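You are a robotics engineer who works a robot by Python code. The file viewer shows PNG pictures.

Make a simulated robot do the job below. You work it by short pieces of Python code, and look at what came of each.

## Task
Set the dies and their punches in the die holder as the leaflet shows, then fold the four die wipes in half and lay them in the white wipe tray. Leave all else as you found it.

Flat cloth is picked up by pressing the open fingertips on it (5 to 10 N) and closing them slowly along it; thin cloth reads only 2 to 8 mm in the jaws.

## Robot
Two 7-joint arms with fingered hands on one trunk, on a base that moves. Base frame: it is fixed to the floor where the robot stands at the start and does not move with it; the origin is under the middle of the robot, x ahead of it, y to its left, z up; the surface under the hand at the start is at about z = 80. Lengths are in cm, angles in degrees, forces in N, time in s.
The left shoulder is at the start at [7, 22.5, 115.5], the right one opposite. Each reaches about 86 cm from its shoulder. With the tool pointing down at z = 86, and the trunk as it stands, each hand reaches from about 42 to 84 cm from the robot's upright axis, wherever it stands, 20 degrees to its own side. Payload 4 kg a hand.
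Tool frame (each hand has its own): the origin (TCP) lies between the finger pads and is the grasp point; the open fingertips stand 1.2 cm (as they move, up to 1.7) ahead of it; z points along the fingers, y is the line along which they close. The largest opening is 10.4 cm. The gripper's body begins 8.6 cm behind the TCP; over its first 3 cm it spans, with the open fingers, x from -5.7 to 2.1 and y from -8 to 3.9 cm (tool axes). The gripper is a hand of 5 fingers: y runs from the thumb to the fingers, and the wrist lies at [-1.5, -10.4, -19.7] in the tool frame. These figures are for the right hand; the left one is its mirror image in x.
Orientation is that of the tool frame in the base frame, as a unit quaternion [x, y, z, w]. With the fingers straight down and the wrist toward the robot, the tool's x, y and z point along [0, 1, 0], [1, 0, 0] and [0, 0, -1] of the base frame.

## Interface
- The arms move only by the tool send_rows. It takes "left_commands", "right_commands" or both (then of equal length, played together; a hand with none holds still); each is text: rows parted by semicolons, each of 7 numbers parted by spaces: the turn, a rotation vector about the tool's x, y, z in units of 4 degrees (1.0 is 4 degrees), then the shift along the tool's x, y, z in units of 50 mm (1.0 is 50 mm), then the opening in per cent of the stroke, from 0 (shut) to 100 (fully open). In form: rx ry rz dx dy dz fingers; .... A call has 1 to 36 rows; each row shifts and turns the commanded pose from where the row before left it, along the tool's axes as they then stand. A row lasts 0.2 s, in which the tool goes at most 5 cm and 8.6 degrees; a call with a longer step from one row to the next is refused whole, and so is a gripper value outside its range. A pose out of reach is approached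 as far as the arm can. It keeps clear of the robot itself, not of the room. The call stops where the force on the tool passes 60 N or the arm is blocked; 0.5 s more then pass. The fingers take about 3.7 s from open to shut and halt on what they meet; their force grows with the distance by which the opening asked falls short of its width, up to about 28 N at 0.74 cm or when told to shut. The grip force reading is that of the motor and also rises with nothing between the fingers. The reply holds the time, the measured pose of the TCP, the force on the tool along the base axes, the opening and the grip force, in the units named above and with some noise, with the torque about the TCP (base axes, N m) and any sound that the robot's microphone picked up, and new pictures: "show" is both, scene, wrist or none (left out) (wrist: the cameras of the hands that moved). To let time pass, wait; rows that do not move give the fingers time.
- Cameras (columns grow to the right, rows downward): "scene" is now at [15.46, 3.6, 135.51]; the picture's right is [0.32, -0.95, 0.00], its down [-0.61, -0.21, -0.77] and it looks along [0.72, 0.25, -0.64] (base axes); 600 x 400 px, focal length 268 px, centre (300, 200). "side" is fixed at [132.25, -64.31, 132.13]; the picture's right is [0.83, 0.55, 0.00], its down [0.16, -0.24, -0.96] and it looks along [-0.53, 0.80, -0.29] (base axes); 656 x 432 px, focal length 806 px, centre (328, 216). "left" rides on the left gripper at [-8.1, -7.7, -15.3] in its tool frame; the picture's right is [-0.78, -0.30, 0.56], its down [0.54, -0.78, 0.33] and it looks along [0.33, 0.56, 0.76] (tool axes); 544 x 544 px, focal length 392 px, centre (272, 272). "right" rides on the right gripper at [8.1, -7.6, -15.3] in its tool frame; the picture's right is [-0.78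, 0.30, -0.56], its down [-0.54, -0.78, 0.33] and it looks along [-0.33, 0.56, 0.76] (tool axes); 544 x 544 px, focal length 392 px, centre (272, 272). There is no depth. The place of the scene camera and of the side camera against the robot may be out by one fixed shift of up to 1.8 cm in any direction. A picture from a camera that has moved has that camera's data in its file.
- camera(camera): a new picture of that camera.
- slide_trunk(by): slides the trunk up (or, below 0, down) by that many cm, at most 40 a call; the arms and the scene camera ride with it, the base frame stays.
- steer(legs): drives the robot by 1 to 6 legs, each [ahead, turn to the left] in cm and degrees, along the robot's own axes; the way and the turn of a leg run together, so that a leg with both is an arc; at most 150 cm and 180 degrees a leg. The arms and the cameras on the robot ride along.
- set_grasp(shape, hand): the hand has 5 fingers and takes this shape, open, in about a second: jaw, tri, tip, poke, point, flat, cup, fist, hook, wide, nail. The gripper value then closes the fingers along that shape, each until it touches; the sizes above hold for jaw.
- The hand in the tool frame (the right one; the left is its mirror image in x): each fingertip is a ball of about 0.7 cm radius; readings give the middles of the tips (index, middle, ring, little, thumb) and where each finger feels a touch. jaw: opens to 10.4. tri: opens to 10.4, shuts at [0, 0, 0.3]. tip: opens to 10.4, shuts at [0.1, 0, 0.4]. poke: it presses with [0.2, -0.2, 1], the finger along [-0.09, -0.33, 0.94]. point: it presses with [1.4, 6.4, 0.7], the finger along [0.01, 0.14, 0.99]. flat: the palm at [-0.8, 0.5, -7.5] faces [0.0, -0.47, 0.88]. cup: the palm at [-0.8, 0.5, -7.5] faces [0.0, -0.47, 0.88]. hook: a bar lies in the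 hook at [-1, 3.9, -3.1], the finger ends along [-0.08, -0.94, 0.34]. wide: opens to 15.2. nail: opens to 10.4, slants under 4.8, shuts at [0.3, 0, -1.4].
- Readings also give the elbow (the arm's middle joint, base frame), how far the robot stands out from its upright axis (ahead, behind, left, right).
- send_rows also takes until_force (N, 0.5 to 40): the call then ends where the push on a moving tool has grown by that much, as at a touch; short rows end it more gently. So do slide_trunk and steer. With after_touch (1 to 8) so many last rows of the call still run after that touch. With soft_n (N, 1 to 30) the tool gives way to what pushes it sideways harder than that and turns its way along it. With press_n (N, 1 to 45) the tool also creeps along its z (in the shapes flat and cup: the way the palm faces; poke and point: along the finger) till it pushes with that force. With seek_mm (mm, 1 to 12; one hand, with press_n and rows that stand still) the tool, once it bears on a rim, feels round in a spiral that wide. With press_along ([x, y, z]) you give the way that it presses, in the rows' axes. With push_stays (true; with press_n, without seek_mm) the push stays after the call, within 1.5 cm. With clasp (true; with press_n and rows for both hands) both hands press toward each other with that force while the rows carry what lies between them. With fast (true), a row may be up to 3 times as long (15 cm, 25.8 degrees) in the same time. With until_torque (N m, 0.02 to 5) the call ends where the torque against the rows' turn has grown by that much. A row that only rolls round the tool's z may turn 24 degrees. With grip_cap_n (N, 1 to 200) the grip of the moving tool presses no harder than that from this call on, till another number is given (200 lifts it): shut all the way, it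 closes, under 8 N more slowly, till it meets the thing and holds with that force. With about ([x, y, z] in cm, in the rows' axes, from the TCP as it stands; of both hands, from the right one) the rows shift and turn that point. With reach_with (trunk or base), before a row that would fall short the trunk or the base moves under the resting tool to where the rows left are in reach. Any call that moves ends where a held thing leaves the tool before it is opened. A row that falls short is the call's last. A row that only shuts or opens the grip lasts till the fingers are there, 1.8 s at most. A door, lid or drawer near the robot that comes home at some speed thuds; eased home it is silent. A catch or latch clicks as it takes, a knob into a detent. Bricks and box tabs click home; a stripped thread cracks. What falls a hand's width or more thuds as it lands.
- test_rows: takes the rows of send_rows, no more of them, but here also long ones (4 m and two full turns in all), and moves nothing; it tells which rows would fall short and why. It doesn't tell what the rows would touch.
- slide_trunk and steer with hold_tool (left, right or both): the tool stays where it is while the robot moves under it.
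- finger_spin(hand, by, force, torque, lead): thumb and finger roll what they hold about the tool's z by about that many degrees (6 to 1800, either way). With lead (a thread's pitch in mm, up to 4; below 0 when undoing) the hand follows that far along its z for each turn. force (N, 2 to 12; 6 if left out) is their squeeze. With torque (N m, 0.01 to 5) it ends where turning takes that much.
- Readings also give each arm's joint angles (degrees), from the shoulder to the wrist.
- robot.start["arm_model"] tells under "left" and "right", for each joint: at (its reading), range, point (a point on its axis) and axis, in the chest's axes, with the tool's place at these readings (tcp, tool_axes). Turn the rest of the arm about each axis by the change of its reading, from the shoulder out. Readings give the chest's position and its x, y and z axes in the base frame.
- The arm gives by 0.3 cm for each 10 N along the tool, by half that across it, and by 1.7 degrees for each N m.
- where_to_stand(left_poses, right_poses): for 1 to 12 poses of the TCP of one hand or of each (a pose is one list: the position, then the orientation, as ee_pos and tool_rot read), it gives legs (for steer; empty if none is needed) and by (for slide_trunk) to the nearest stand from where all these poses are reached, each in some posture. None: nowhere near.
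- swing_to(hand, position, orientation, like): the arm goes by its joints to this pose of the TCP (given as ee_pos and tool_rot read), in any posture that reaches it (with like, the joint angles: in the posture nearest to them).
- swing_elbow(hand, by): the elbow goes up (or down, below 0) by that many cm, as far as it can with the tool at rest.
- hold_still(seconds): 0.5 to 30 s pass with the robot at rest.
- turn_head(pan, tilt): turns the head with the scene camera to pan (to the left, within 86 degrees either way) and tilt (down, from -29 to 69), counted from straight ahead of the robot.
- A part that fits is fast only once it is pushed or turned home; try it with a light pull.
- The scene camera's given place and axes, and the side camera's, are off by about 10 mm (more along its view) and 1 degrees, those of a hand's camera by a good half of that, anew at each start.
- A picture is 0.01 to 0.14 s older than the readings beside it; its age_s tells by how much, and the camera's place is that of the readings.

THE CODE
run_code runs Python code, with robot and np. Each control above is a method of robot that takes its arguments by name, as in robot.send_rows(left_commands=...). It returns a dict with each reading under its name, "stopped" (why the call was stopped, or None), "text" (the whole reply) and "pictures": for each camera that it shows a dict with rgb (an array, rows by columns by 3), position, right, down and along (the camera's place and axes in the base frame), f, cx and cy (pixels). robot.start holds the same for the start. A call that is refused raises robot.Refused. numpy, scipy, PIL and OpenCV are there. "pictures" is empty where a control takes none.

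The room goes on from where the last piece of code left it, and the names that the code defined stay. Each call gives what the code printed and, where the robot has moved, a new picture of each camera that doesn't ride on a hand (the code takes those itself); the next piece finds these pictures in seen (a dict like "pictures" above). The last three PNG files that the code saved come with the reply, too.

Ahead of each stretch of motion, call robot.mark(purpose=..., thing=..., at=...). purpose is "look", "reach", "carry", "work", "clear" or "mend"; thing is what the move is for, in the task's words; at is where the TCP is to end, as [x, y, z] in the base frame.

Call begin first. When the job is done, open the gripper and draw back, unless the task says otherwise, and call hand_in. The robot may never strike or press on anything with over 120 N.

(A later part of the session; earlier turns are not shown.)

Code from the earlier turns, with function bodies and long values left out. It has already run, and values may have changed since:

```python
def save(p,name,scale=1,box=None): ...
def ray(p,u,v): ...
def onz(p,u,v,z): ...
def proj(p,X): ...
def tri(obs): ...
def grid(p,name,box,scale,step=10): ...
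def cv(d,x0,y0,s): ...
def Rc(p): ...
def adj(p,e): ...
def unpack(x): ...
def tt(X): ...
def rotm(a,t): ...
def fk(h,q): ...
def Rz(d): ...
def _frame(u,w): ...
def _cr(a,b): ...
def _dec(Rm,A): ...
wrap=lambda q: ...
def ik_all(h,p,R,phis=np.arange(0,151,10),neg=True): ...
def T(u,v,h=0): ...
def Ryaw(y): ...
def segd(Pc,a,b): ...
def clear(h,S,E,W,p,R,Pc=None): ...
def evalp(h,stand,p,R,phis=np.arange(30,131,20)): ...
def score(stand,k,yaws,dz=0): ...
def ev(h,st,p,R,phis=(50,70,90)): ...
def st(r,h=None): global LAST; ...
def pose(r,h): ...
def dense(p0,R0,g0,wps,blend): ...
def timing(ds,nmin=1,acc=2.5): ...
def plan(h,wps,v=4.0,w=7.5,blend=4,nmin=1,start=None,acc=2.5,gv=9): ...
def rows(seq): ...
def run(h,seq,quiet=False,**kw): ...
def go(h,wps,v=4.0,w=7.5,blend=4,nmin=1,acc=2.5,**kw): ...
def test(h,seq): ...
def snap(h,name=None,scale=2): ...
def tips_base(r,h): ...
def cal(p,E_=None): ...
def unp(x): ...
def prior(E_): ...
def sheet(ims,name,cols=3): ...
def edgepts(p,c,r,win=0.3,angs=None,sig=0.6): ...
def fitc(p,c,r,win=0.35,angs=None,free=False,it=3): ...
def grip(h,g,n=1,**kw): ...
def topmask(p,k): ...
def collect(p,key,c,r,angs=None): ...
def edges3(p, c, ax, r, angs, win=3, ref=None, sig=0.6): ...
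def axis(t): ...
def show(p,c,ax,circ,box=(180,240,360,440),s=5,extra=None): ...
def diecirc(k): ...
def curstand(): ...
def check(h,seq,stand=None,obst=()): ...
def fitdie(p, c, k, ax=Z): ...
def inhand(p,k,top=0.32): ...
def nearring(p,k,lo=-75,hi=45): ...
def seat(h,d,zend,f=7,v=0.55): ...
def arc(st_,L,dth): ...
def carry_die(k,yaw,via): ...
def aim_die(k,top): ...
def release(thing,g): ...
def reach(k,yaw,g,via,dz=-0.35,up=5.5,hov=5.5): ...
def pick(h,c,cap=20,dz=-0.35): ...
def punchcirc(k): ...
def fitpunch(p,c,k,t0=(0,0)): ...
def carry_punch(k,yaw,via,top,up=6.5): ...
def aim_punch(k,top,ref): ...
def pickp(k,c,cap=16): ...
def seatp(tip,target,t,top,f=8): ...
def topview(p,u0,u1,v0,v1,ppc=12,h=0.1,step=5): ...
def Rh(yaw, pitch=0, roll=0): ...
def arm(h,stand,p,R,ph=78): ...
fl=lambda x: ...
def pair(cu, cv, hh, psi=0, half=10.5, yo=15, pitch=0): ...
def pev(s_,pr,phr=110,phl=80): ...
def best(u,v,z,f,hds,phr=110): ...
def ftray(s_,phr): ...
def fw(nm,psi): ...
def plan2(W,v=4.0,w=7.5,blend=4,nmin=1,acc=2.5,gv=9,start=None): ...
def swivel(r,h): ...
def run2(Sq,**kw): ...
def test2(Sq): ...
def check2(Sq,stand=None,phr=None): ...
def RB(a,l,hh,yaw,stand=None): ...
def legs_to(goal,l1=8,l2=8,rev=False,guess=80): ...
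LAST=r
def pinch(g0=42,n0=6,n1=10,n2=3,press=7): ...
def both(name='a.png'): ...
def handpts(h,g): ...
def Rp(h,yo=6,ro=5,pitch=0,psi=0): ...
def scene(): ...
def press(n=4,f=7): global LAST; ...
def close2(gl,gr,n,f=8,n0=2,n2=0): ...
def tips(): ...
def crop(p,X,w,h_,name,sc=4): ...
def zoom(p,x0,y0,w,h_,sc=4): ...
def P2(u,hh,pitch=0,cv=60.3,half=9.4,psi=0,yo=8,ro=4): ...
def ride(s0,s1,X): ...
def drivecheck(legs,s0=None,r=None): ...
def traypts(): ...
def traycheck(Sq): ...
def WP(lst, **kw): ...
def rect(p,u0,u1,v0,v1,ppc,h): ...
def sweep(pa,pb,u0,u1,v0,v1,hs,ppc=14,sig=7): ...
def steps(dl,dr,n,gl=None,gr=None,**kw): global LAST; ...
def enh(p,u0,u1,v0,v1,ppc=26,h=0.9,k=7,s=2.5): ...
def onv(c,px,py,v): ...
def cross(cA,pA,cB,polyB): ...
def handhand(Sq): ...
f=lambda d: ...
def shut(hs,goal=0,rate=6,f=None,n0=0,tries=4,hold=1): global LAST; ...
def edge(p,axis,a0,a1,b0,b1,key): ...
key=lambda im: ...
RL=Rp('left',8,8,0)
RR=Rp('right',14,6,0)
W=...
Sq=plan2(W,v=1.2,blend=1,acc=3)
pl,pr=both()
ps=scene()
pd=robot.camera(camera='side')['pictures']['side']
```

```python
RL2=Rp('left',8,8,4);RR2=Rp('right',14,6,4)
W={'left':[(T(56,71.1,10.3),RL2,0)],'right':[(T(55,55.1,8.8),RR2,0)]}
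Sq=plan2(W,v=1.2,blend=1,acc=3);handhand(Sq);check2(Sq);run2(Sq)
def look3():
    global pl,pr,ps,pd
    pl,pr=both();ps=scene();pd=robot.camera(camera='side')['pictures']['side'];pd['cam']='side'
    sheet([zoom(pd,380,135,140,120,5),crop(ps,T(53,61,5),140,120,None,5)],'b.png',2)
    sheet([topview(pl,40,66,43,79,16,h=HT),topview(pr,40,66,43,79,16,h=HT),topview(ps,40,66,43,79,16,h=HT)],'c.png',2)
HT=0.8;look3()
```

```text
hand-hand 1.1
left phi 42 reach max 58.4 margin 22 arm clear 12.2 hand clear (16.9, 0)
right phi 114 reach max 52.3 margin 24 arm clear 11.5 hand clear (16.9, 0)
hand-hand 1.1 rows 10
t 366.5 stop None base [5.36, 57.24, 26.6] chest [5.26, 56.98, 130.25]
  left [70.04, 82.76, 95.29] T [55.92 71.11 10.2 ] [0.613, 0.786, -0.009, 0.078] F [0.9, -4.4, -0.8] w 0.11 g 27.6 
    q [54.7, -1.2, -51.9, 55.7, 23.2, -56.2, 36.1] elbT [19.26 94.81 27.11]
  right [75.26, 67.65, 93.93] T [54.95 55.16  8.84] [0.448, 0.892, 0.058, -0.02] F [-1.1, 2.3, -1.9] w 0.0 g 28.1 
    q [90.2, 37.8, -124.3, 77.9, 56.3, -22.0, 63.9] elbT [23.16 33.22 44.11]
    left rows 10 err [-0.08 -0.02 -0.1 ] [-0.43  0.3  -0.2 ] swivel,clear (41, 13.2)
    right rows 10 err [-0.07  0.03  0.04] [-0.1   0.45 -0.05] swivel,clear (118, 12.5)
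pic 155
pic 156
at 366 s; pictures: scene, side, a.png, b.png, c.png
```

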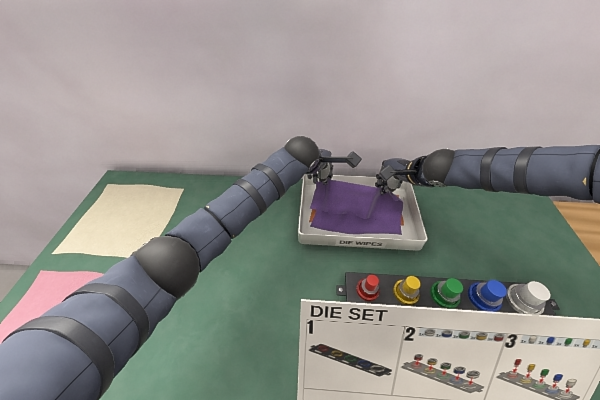

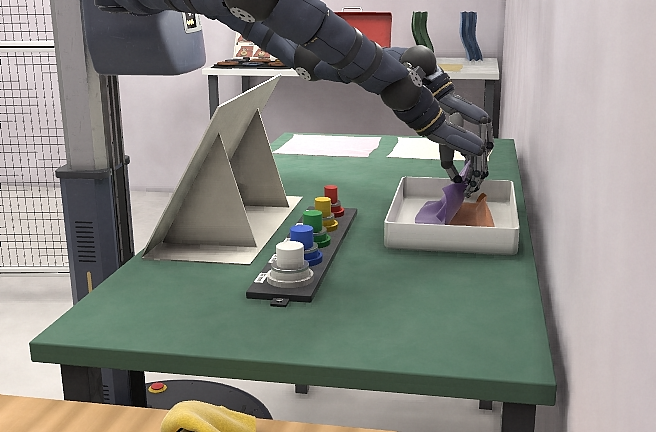

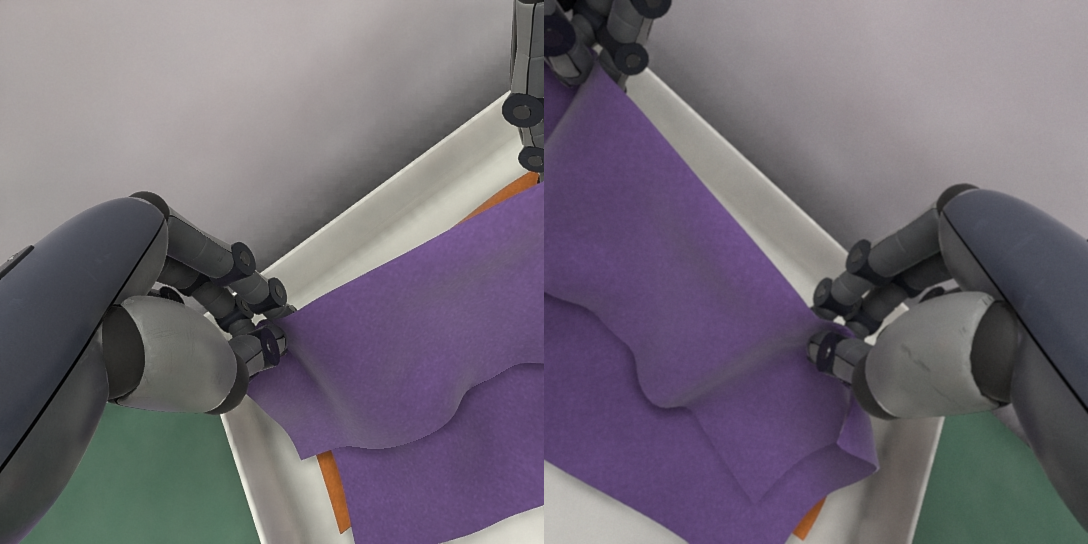

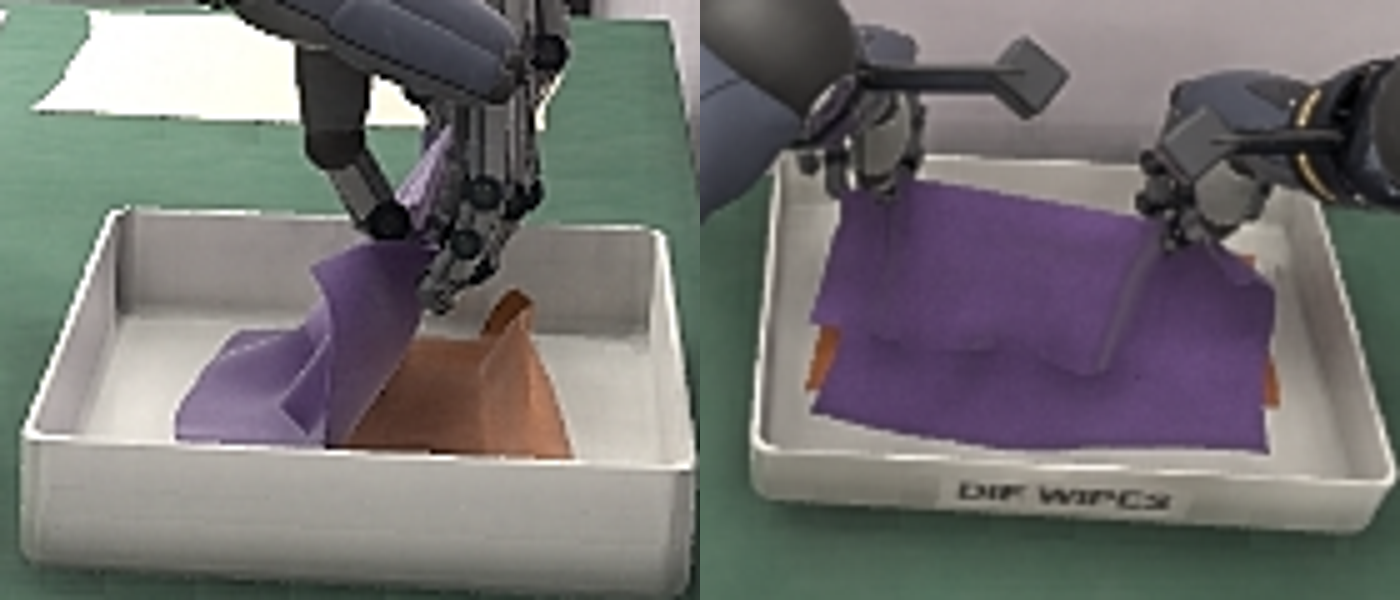

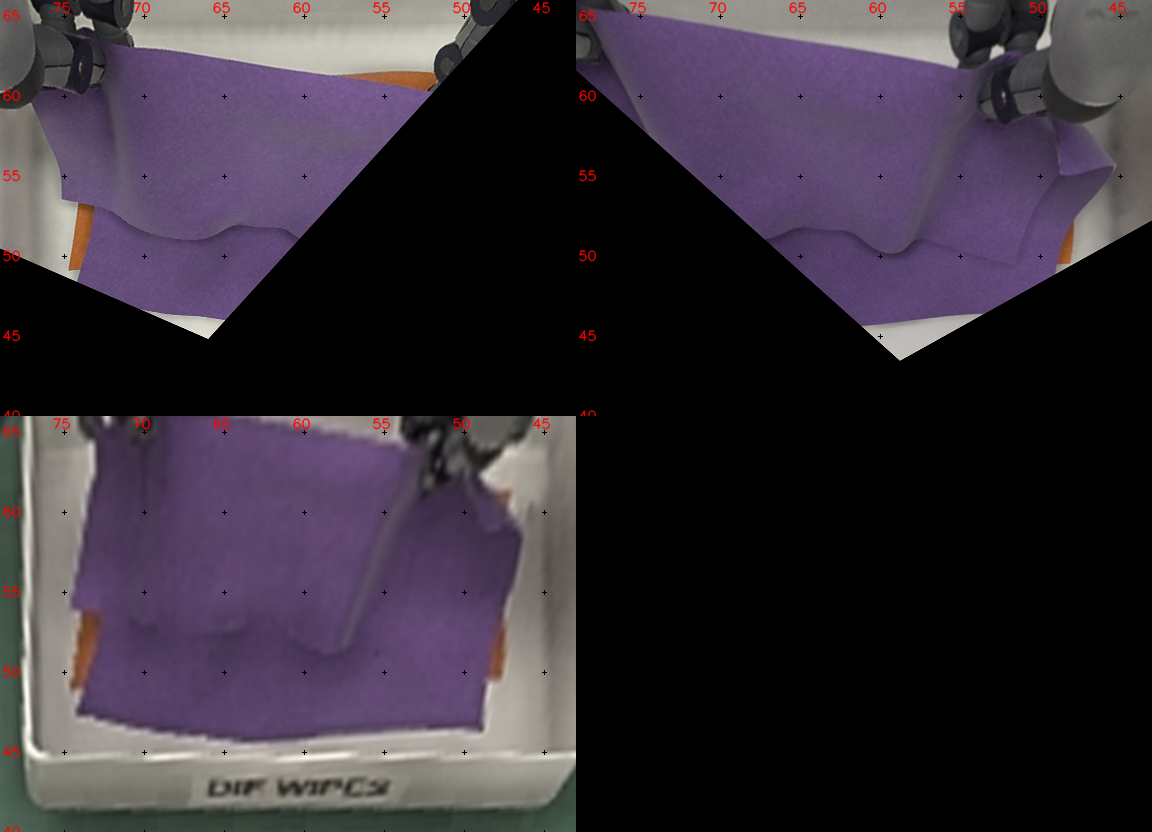

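```python
W={'left':[(T(55,71.1,11.8),RL2,0),(T(50,70.9,12.2),RL,0),(T(49.6,70.9,11.6),RL,0)],'right':[(T(54.2,55.1,10.4),RR2,0),(T(49.2,54.9,10.8),RR,0),(T(48.7,54.9,10.2),RR,0)]}
Sq=plan2(W,v=1.1,blend=1,acc=3);handhand(Sq);run2(Sq);look3()
```

```text
hand-hand 1.2
t 368.7 stop None base [5.36, 57.24, 26.6] chest [5.27, 56.97, 130.22]
  left [64.36, 80.18, 96.7] T [49.69 70.91 11.61] [0.608, 0.791, -0.03, 0.061] F [2.3, -4.0, -0.2] w 0.11 g 27.9 
    q [50.1, 4.2, -53.6, 74.7, 22.1, -69.5, 43.1] elbT [17.54 97.69 24.91]
  right [69.61, 65.07, 95.25] T [48.74 54.94 10.16] [0.449, 0.892, 0.036, -0.034] F [1.1, 4.5, -1.2] w 0.0 g 28.0 
    q [93.1, 45.6, -123.3, 93.6, 50.3, -30.0, 69.2] elbT [20.68 29.59 45.31]
    left rows 10 err [0.08 0.04 0.01] [ 0.38 -0.34  0.4 ] swivel,clear (42, 12.4)
    right rows 10 err [ 0.03  0.05 -0.04] [-0.1  -0.67 -0.  ] swivel,clear (115, 11.9)
pic 157
pic 158
at 369 s; pictures: scene, side, a.png, b.png, c.png
```

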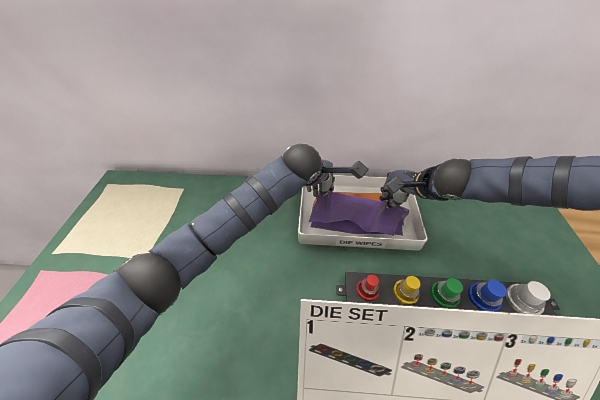

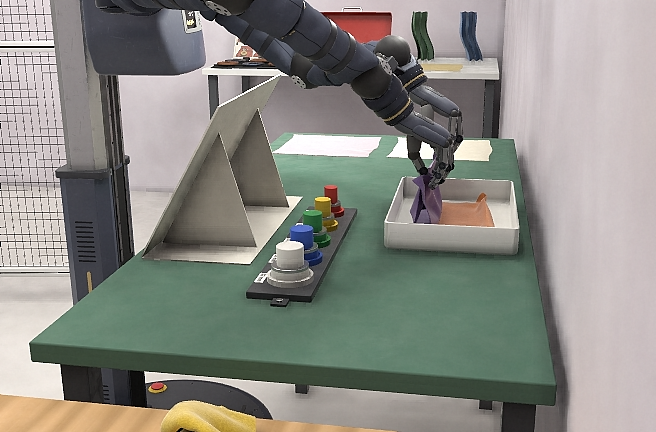

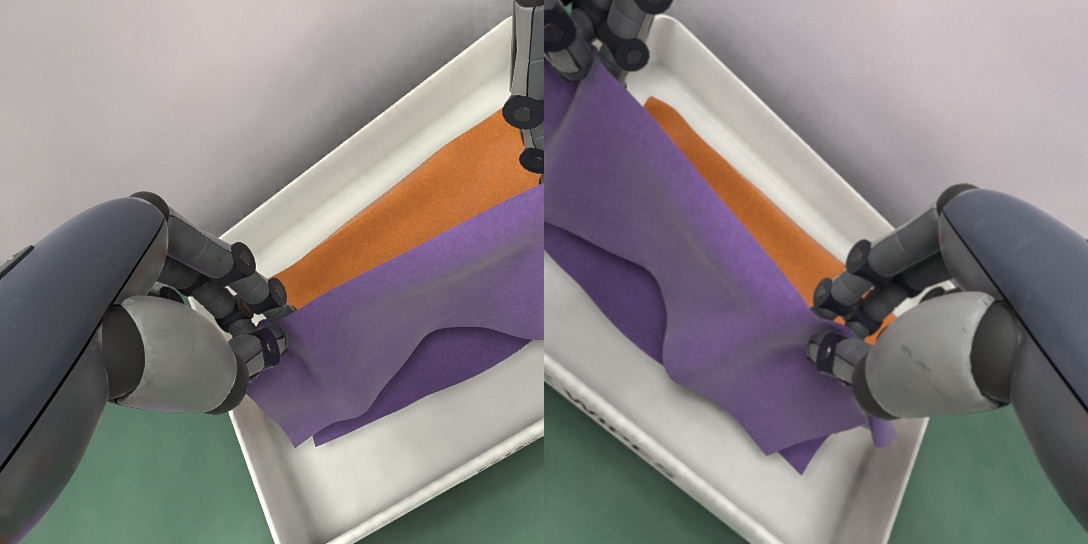

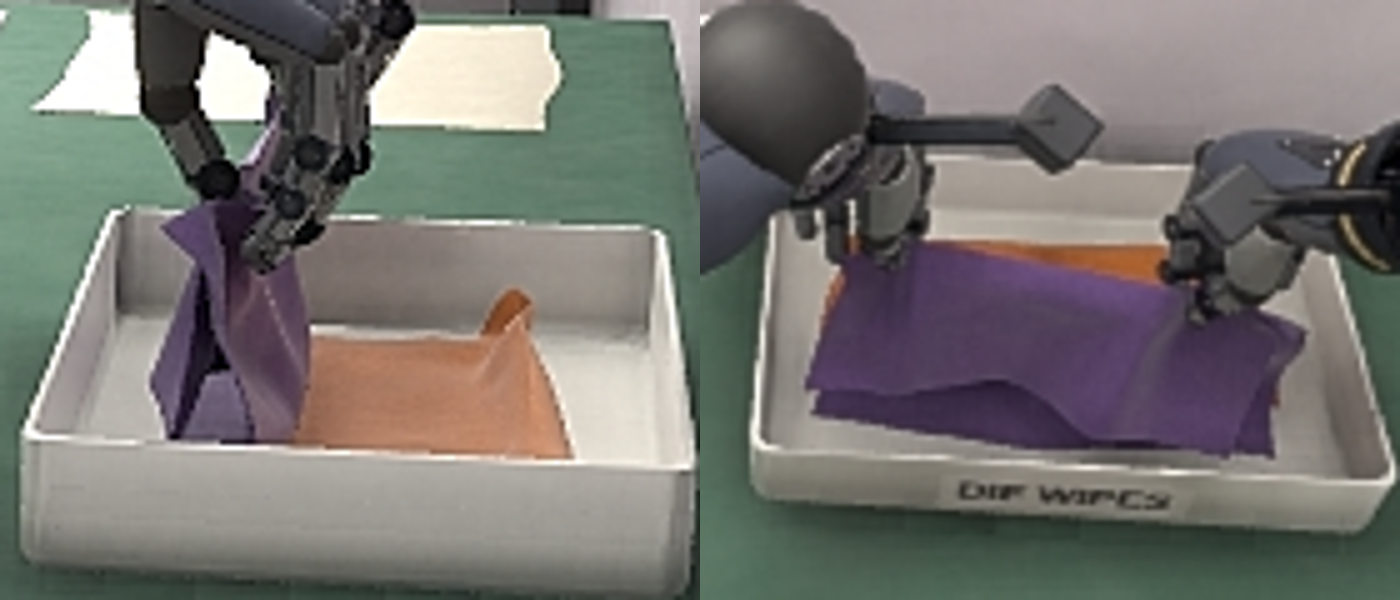

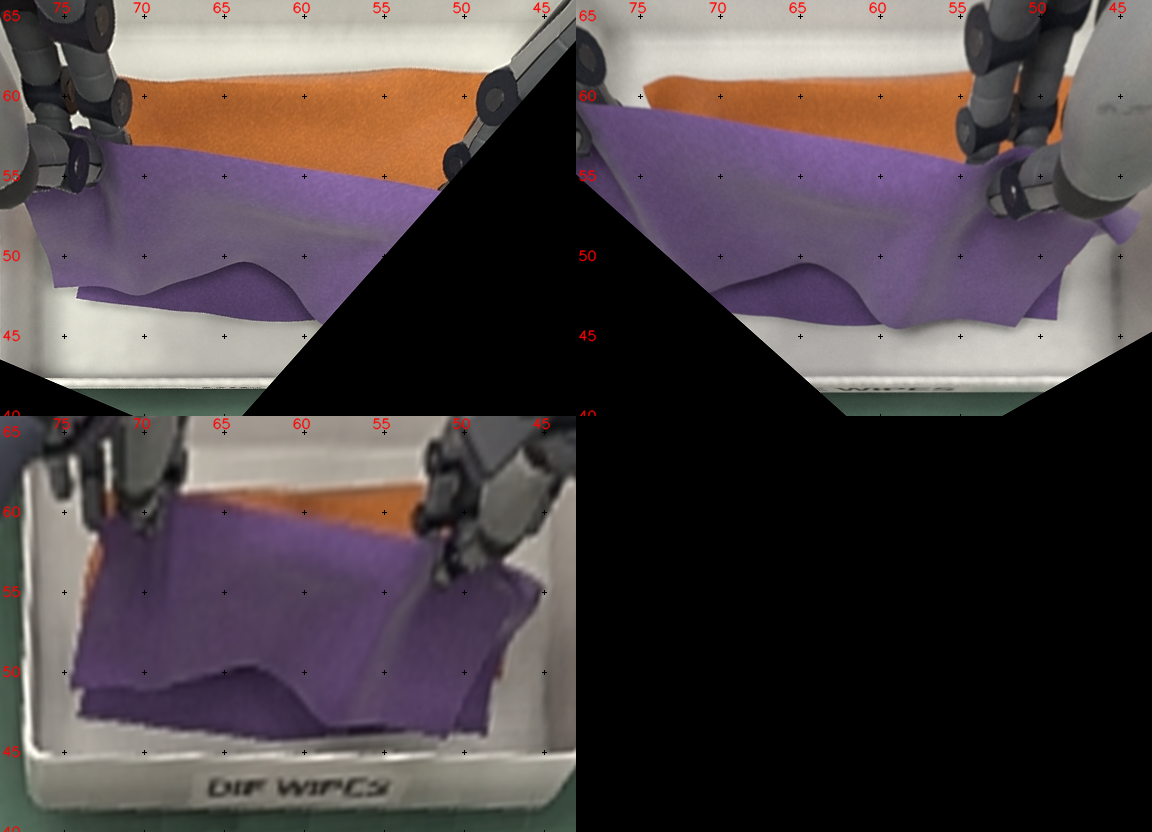

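```python
RL3=Rp('left',8,8,7);RR3=Rp('right',14,6,7)
W={'left':[(T(50.3,70.5,10.5),RL,0),(T(53.8,70.3,8.9),RL2,0),(T(56.2,70.2,6.2),RL3,0),(T(56.7,70.2,4.7),RL3,0)],
   'right':[(T(49.3,54.5,9.1),RR,0),(T(52,54.35,7.6),RR2,0),(T(53.9,54.35,5.6),RR3,0),(T(54.3,54.35,4.4),RR3,0)]}
Sq=plan2(W,v=1.1,blend=1,acc=3);handhand(Sq);check2(Sq);traycheck(Sq)
print([round(float(np.linalg.norm(a[0]-b[0])),2) for a,b in zip(Sq['left'],Sq['right'])])
run2(Sq);HT=1.2;look3()
```

```text
hand-hand 1.1
left phi 42 reach max 60.5 margin 19 arm clear 11.4 hand clear (18.1, 0)
right phi 115 reach max 52.7 margin 23 arm clear 9.1 hand clear (17.3, 0)
hand-hand 1.1 rows 13
left tray clear (1.7, 12)
right tray clear (4.4, 12)
[16.06, 16.07, 16.08, 16.09, 16.09, 16.09, 16.1, 16.09, 16.06, 16.04, 16.03, 16.03, 16.03, 16.03]
t 372.5 stop None base [5.36, 57.24, 26.6] chest [5.27, 56.96, 130.16]
  left [71.02, 82.12, 89.75] T [56.58 70.15  4.66] [0.615, 0.783, 0.015, 0.089] F [0.7, -3.7, 1.6] w 0.11 g 27.6 
    q [55.5, -2.8, -62.7, 45.7, 23.7, -43.3, 42.6] elbT [19.34 93.7  27.21]
  right [74.85, 66.65, 89.41] T [54.19 54.39  4.32] [0.445, 0.892, 0.08, -0.003] F [0.5, 2.5, -1.9] w 0.0 g 28.3 
    q [80.2, 39.8, -117.2, 76.8, 36.7, -21.1, 74.7] elbT [22.01 32.28 39.71]
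    left rows 13 err [-0.09 -0.1  -0.04] [-0.16  0.37 -0.37] swivel,clear (51, 12.3)
    right rows 13 err [-0.12 -0.01 -0.08] [0.13 0.34 0.1 ] swivel,clear (113, 8.7)
pic 159
pic 160
at 373 s; pictures: scene, side, a.png, b.png, c.png
```

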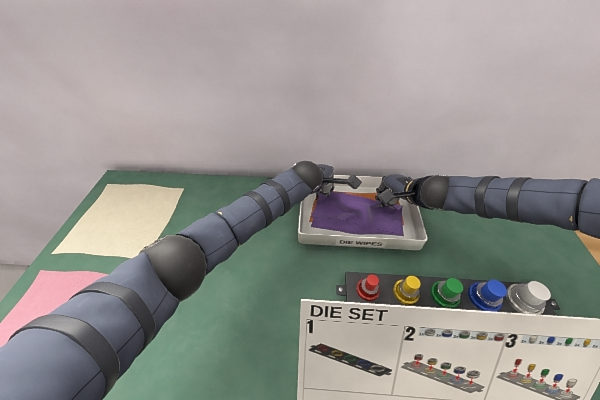

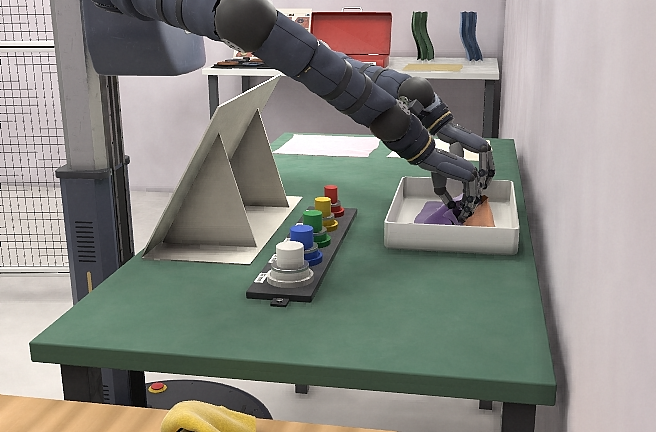

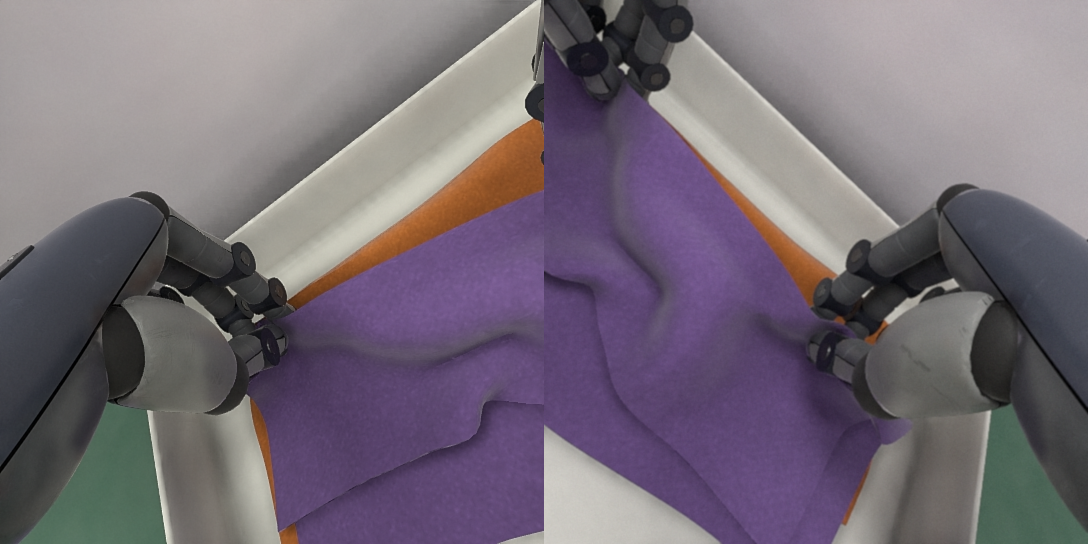

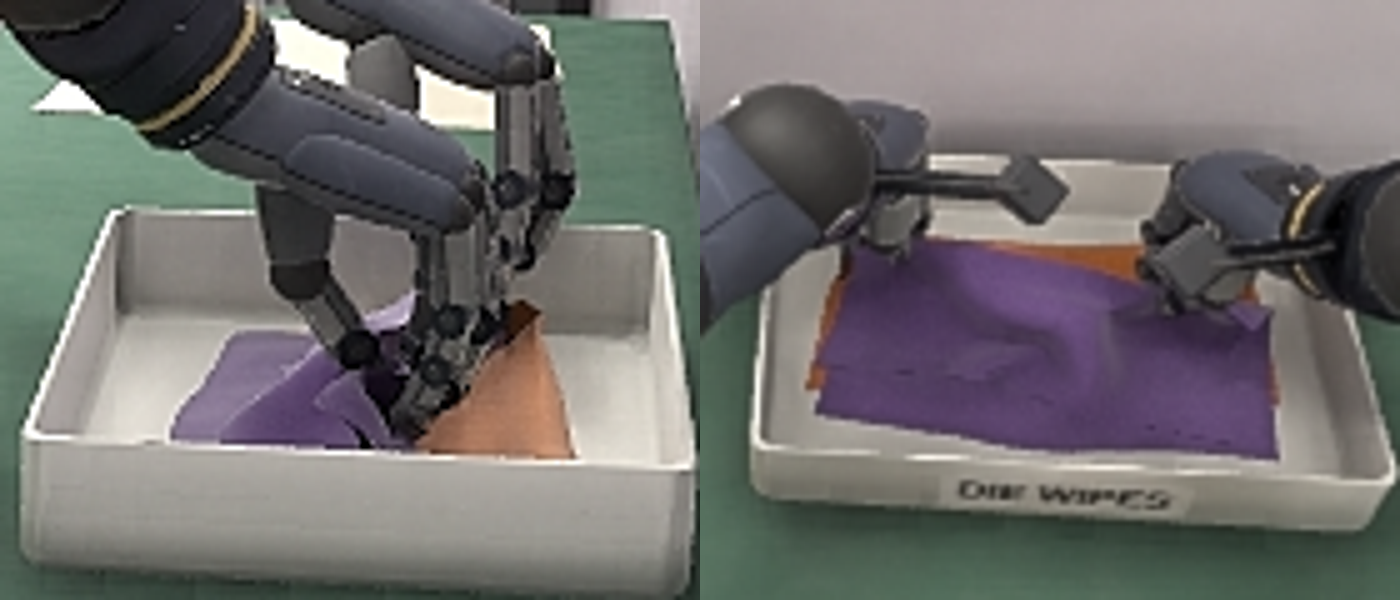

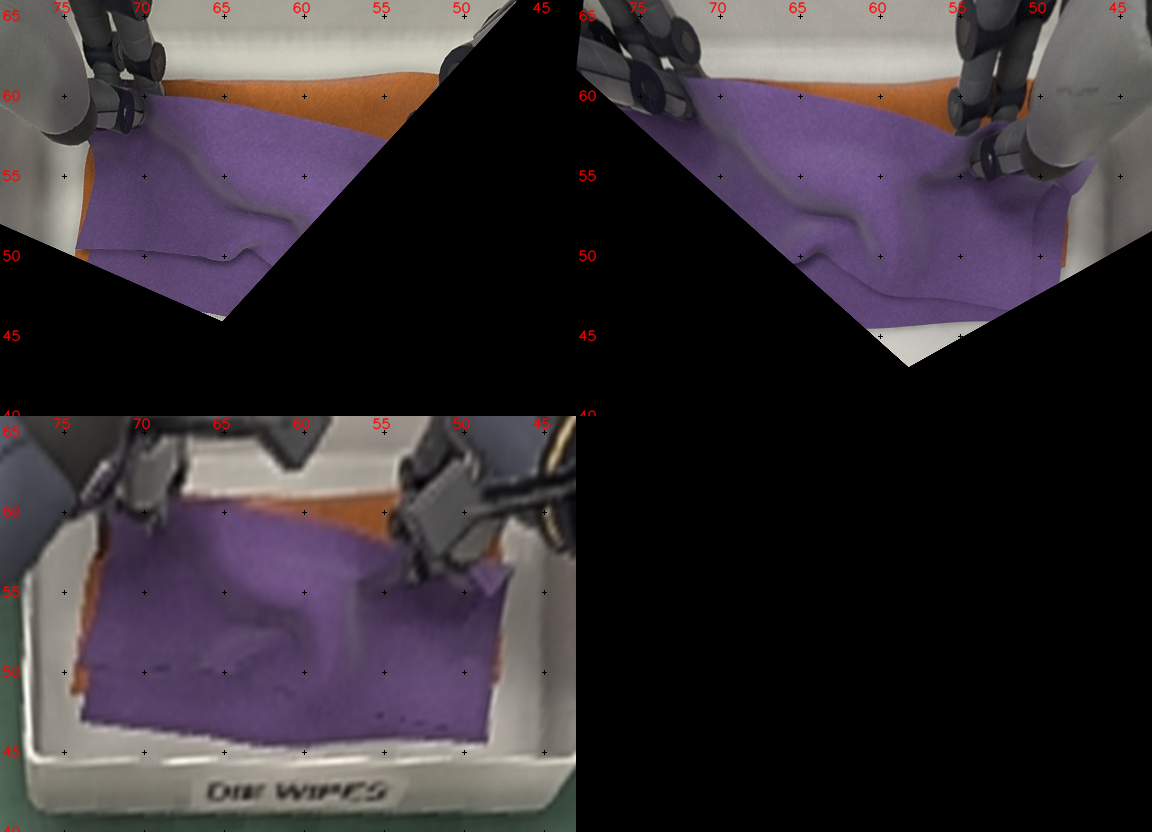

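```python
W={'left':[(T(54.5,70.2,8),RL2,0),(T(51.5,70.2,11.3),RL,0),(T(48.4,70.2,11.6),RL,0),(T(48.7,70.2,10),RL,0),(T(52,70.2,6.8),RL2,0),(T(53.9,70.2,4.6),RL3,0)],
   'right':[(T(52.7,54.35,7),RR2,0),(T(50.4,54.3,9.7),RR,0),(T(48.0,54.2,10.0),RR,0),(T(48.3,54.2,8.6),RR,0),(T(51.2,54.2,6.2),RR2,0),(T(53.0,54.2,4.4),RR3,0)]}
Sq=plan2(W,v=1.2,blend=1,acc=3);handhand(Sq);check2(Sq);traycheck(Sq)
print([round(float(np.linalg.norm(a[0]-b[0])),2) for a,b in zip(Sq['left'],Sq['right'])])
run2(Sq);look3()
```

```text
hand-hand 1.1
left phi 51 reach max 60.5 margin 20 arm clear 12.3 hand clear (17.1, 12)
right phi 113 reach max 52.7 margin 26 arm clear 8.3 hand clear (17.0, 11)
hand-hand 1.1 rows 20
left tray clear (1.7, 0)
right tray clear (4.3, 18)
[15.94, 15.94, 15.95, 15.95, 15.97, 15.98, 15.99, 16.0, 16.01, 16.03, 16.05, 16.07, 16.07, 16.05, 16.04, 16.04, 16.03, 16.03, 16.03, 16.03, 16.03]
t 377.0 stop None base [5.36, 57.23, 26.6] chest [5.26, 56.96, 130.3]
  left [68.52, 81.14, 89.72] T [53.9  70.2   4.63] [0.61, 0.787, 0.019, 0.091] F [1.2, -3.9, 0.2] w 0.08 g 28.0 
    q [53.7, 2.3, -67.6, 57.0, 20.5, -47.4, 51.7] elbT [18.56 96.51 26.21]
  right [73.85, 66.02, 89.54] T [53.02 54.19  4.45] [0.446, 0.892, 0.079, -0.001] F [1.1, 3.0, -2.4] w 0.0 g 27.7 
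    q [78.3, 42.2, -114.0, 80.0, 34.6, -23.6, 74.0] elbT [21.14 31.24 39.21]
    left rows 20 err [-0.   -0.    0.03] [ 0.   -0.06  0.4 ] swivel,clear (55, 12.8)
    right rows 20 err [0.03 0.   0.05] [-0.07  0.19 -0.02] swivel,clear (110, 7.8)
pic 161
pic 162
at 377 s; pictures: scene, side, a.png, b.png, c.png
```

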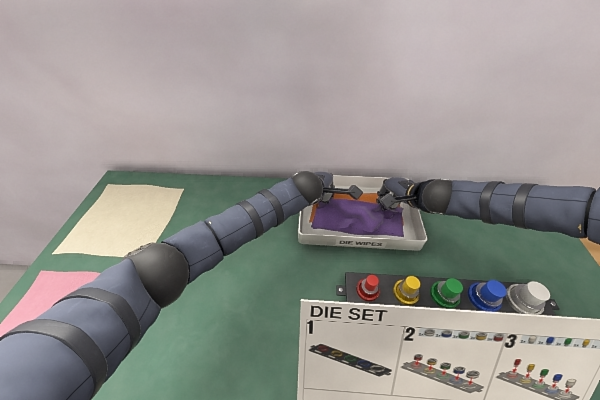

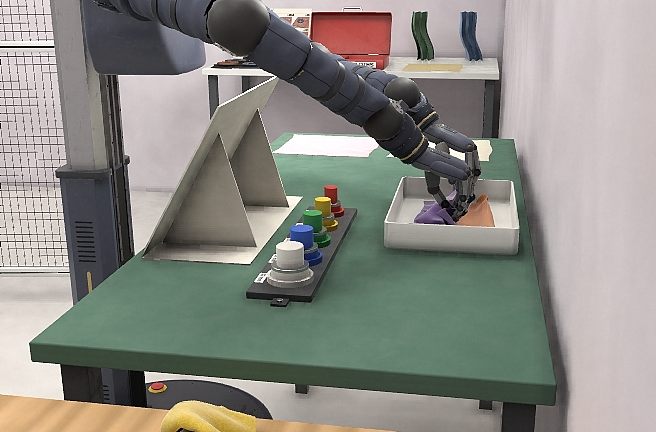

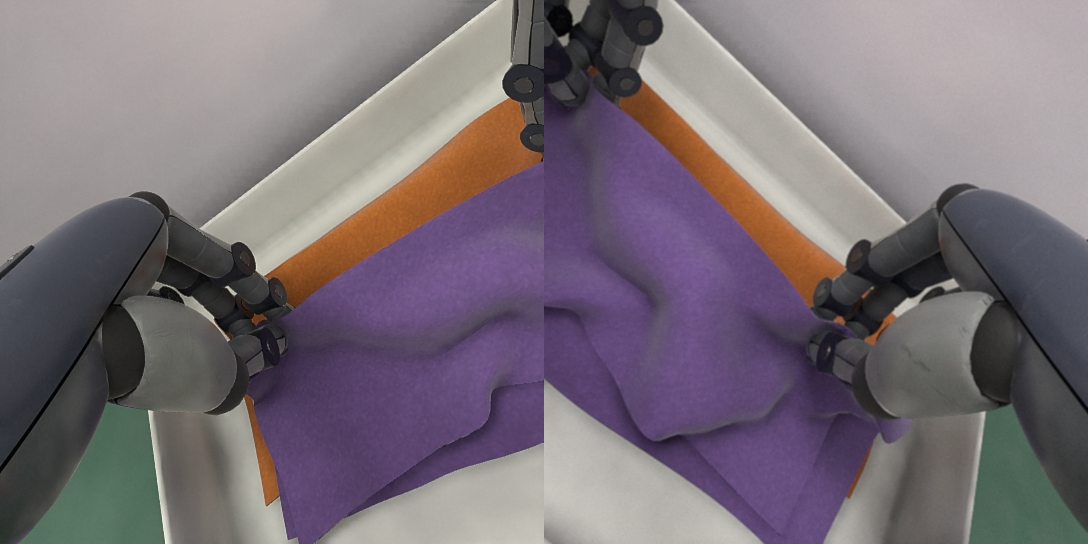

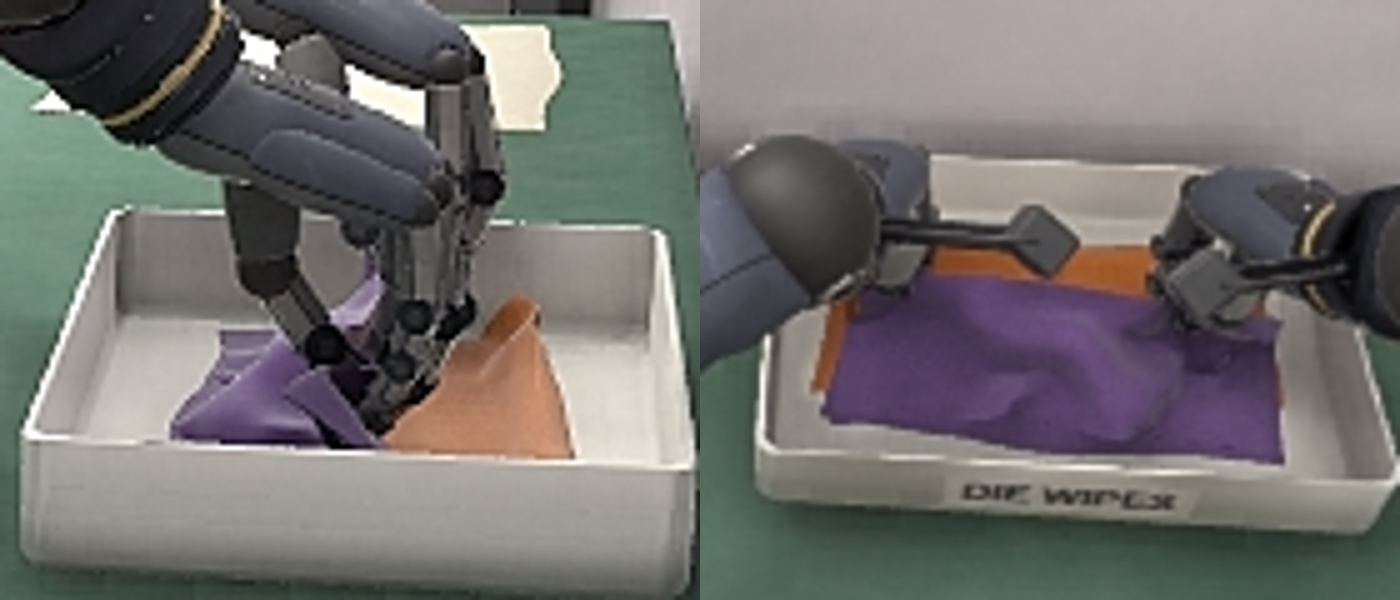

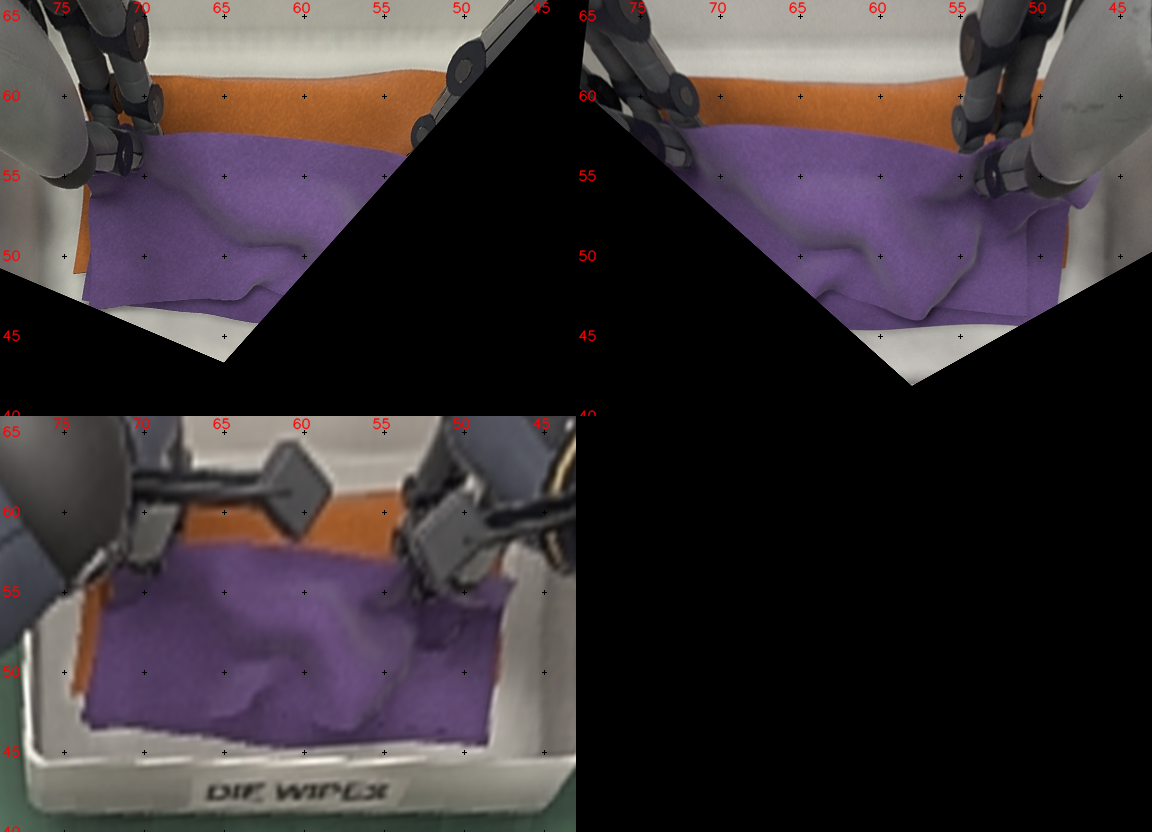

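```python
W={'left':[(T(55.3,70.2,4.1),RL3,0)],'right':[(T(54.5,54.2,3.9),RR3,0)]}
Sq=plan2(W,v=0.8);run2(Sq)
robot.mark(purpose='clear',thing='purple die wipe',at=[float(x) for x in T(54,51.7,14)])
W={'left':[(T(56.9,70.2,4.0),RL3,28),(T(57.9,70.2,4.6),RL3,44),(T(58,70.3,9),RL3,52),(T(54,71,14),Rp('left',8,4,1),62)],
   'right':[(T(56.0,54.2,3.8),RR3,28),(T(57.2,54.0,4.4),RR3,44),(T(57.5,53.6,9),RR3,52),(T(54,51.6,14),Rp('right',8,4,1),62)]}
Sq=plan2(W,v=1.6,gv=5.4,blend=1.2);traycheck(Sq);handhand(Sq);check2(Sq)
run2(Sq);HT=1.5;look3()
```

```text
t 378.5 stop None base [5.36, 57.24, 26.6] chest [5.26, 56.95, 130.3]
  left [69.84, 81.65, 89.17] T [55.31 70.16  4.08] [0.613, 0.785, 0.018, 0.091] F [0.8, -4.2, 0.6] w 0.08 g 28.1 
    q [55.0, -0.2, -67.3, 50.4, 22.8, -43.7, 48.6] elbT [19.06 95.11 26.91]
  right [75.21, 66.55, 88.95] T [54.48 54.16  3.86] [0.445, 0.892, 0.083, 0.001] F [0.4, 1.4, -2.0] w 0.0 g 28.0 
    q [77.8, 39.9, -114.4, 75.3, 36.3, -21.1, 72.8] elbT [21.83 32.36 38.81]
    left rows 5 err [ 0.02 -0.03 -0.02] [-0.05 -0.   -0.02] swivel,clear (55, 12.7)
    right rows 5 err [ 0.   -0.04 -0.04] [ 0.23 -0.23  0.06] swivel,clear (112, 7.9)
left tray clear (1.6, 0)
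right tray clear (2.1, 10)
hand-hand 1.1
left phi 55 reach max 61.5 margin 19 arm clear 12.1 hand clear (21.7, 0)
right phi 112 reach max 55.2 margin 28 arm clear 7.9 hand clear (21.2, 0)
hand-hand 1.1 rows 18
t 382.6 stop None base [5.36, 57.24, 26.6] chest [5.28, 56.96, 130.3]
  left [68.28, 81.96, 99.07] T [53.99 71.05 13.98] [0.613, 0.789, -0.009, 0.035] F [1.1, -1.0, -1.4] w 6.28 g 0.1 
    q [70.1, 5.2, -78.0, 62.5, 41.4, -60.0, 51.6] elbT [22.6  98.41 34.41]
  right [75.83, 64.01, 99.09] T [54.08 51.58 14.  ] [0.494, 0.869, 0.03, -0.021] F [0.9, 0.6, -2.1] w 6.34 g 0.1 
    q [96.0, 43.9, -121.3, 84.0, 64.5, -32.6, 57.7] elbT [21.21 30.34 46.81]
    left rows 18 err [-0.03  0.04 -0.02] [ 0.04 -0.09 -0.19] swivel,clear (72, 16.8)
    right rows 18 err [0.09 0.01 0.  ] [ 0.1  -0.23  0.19] swivel,clear (114, 14.7)
pic 163
pic 164
at 383 s; pictures: scene, side, a.png, b.png, c.png
```

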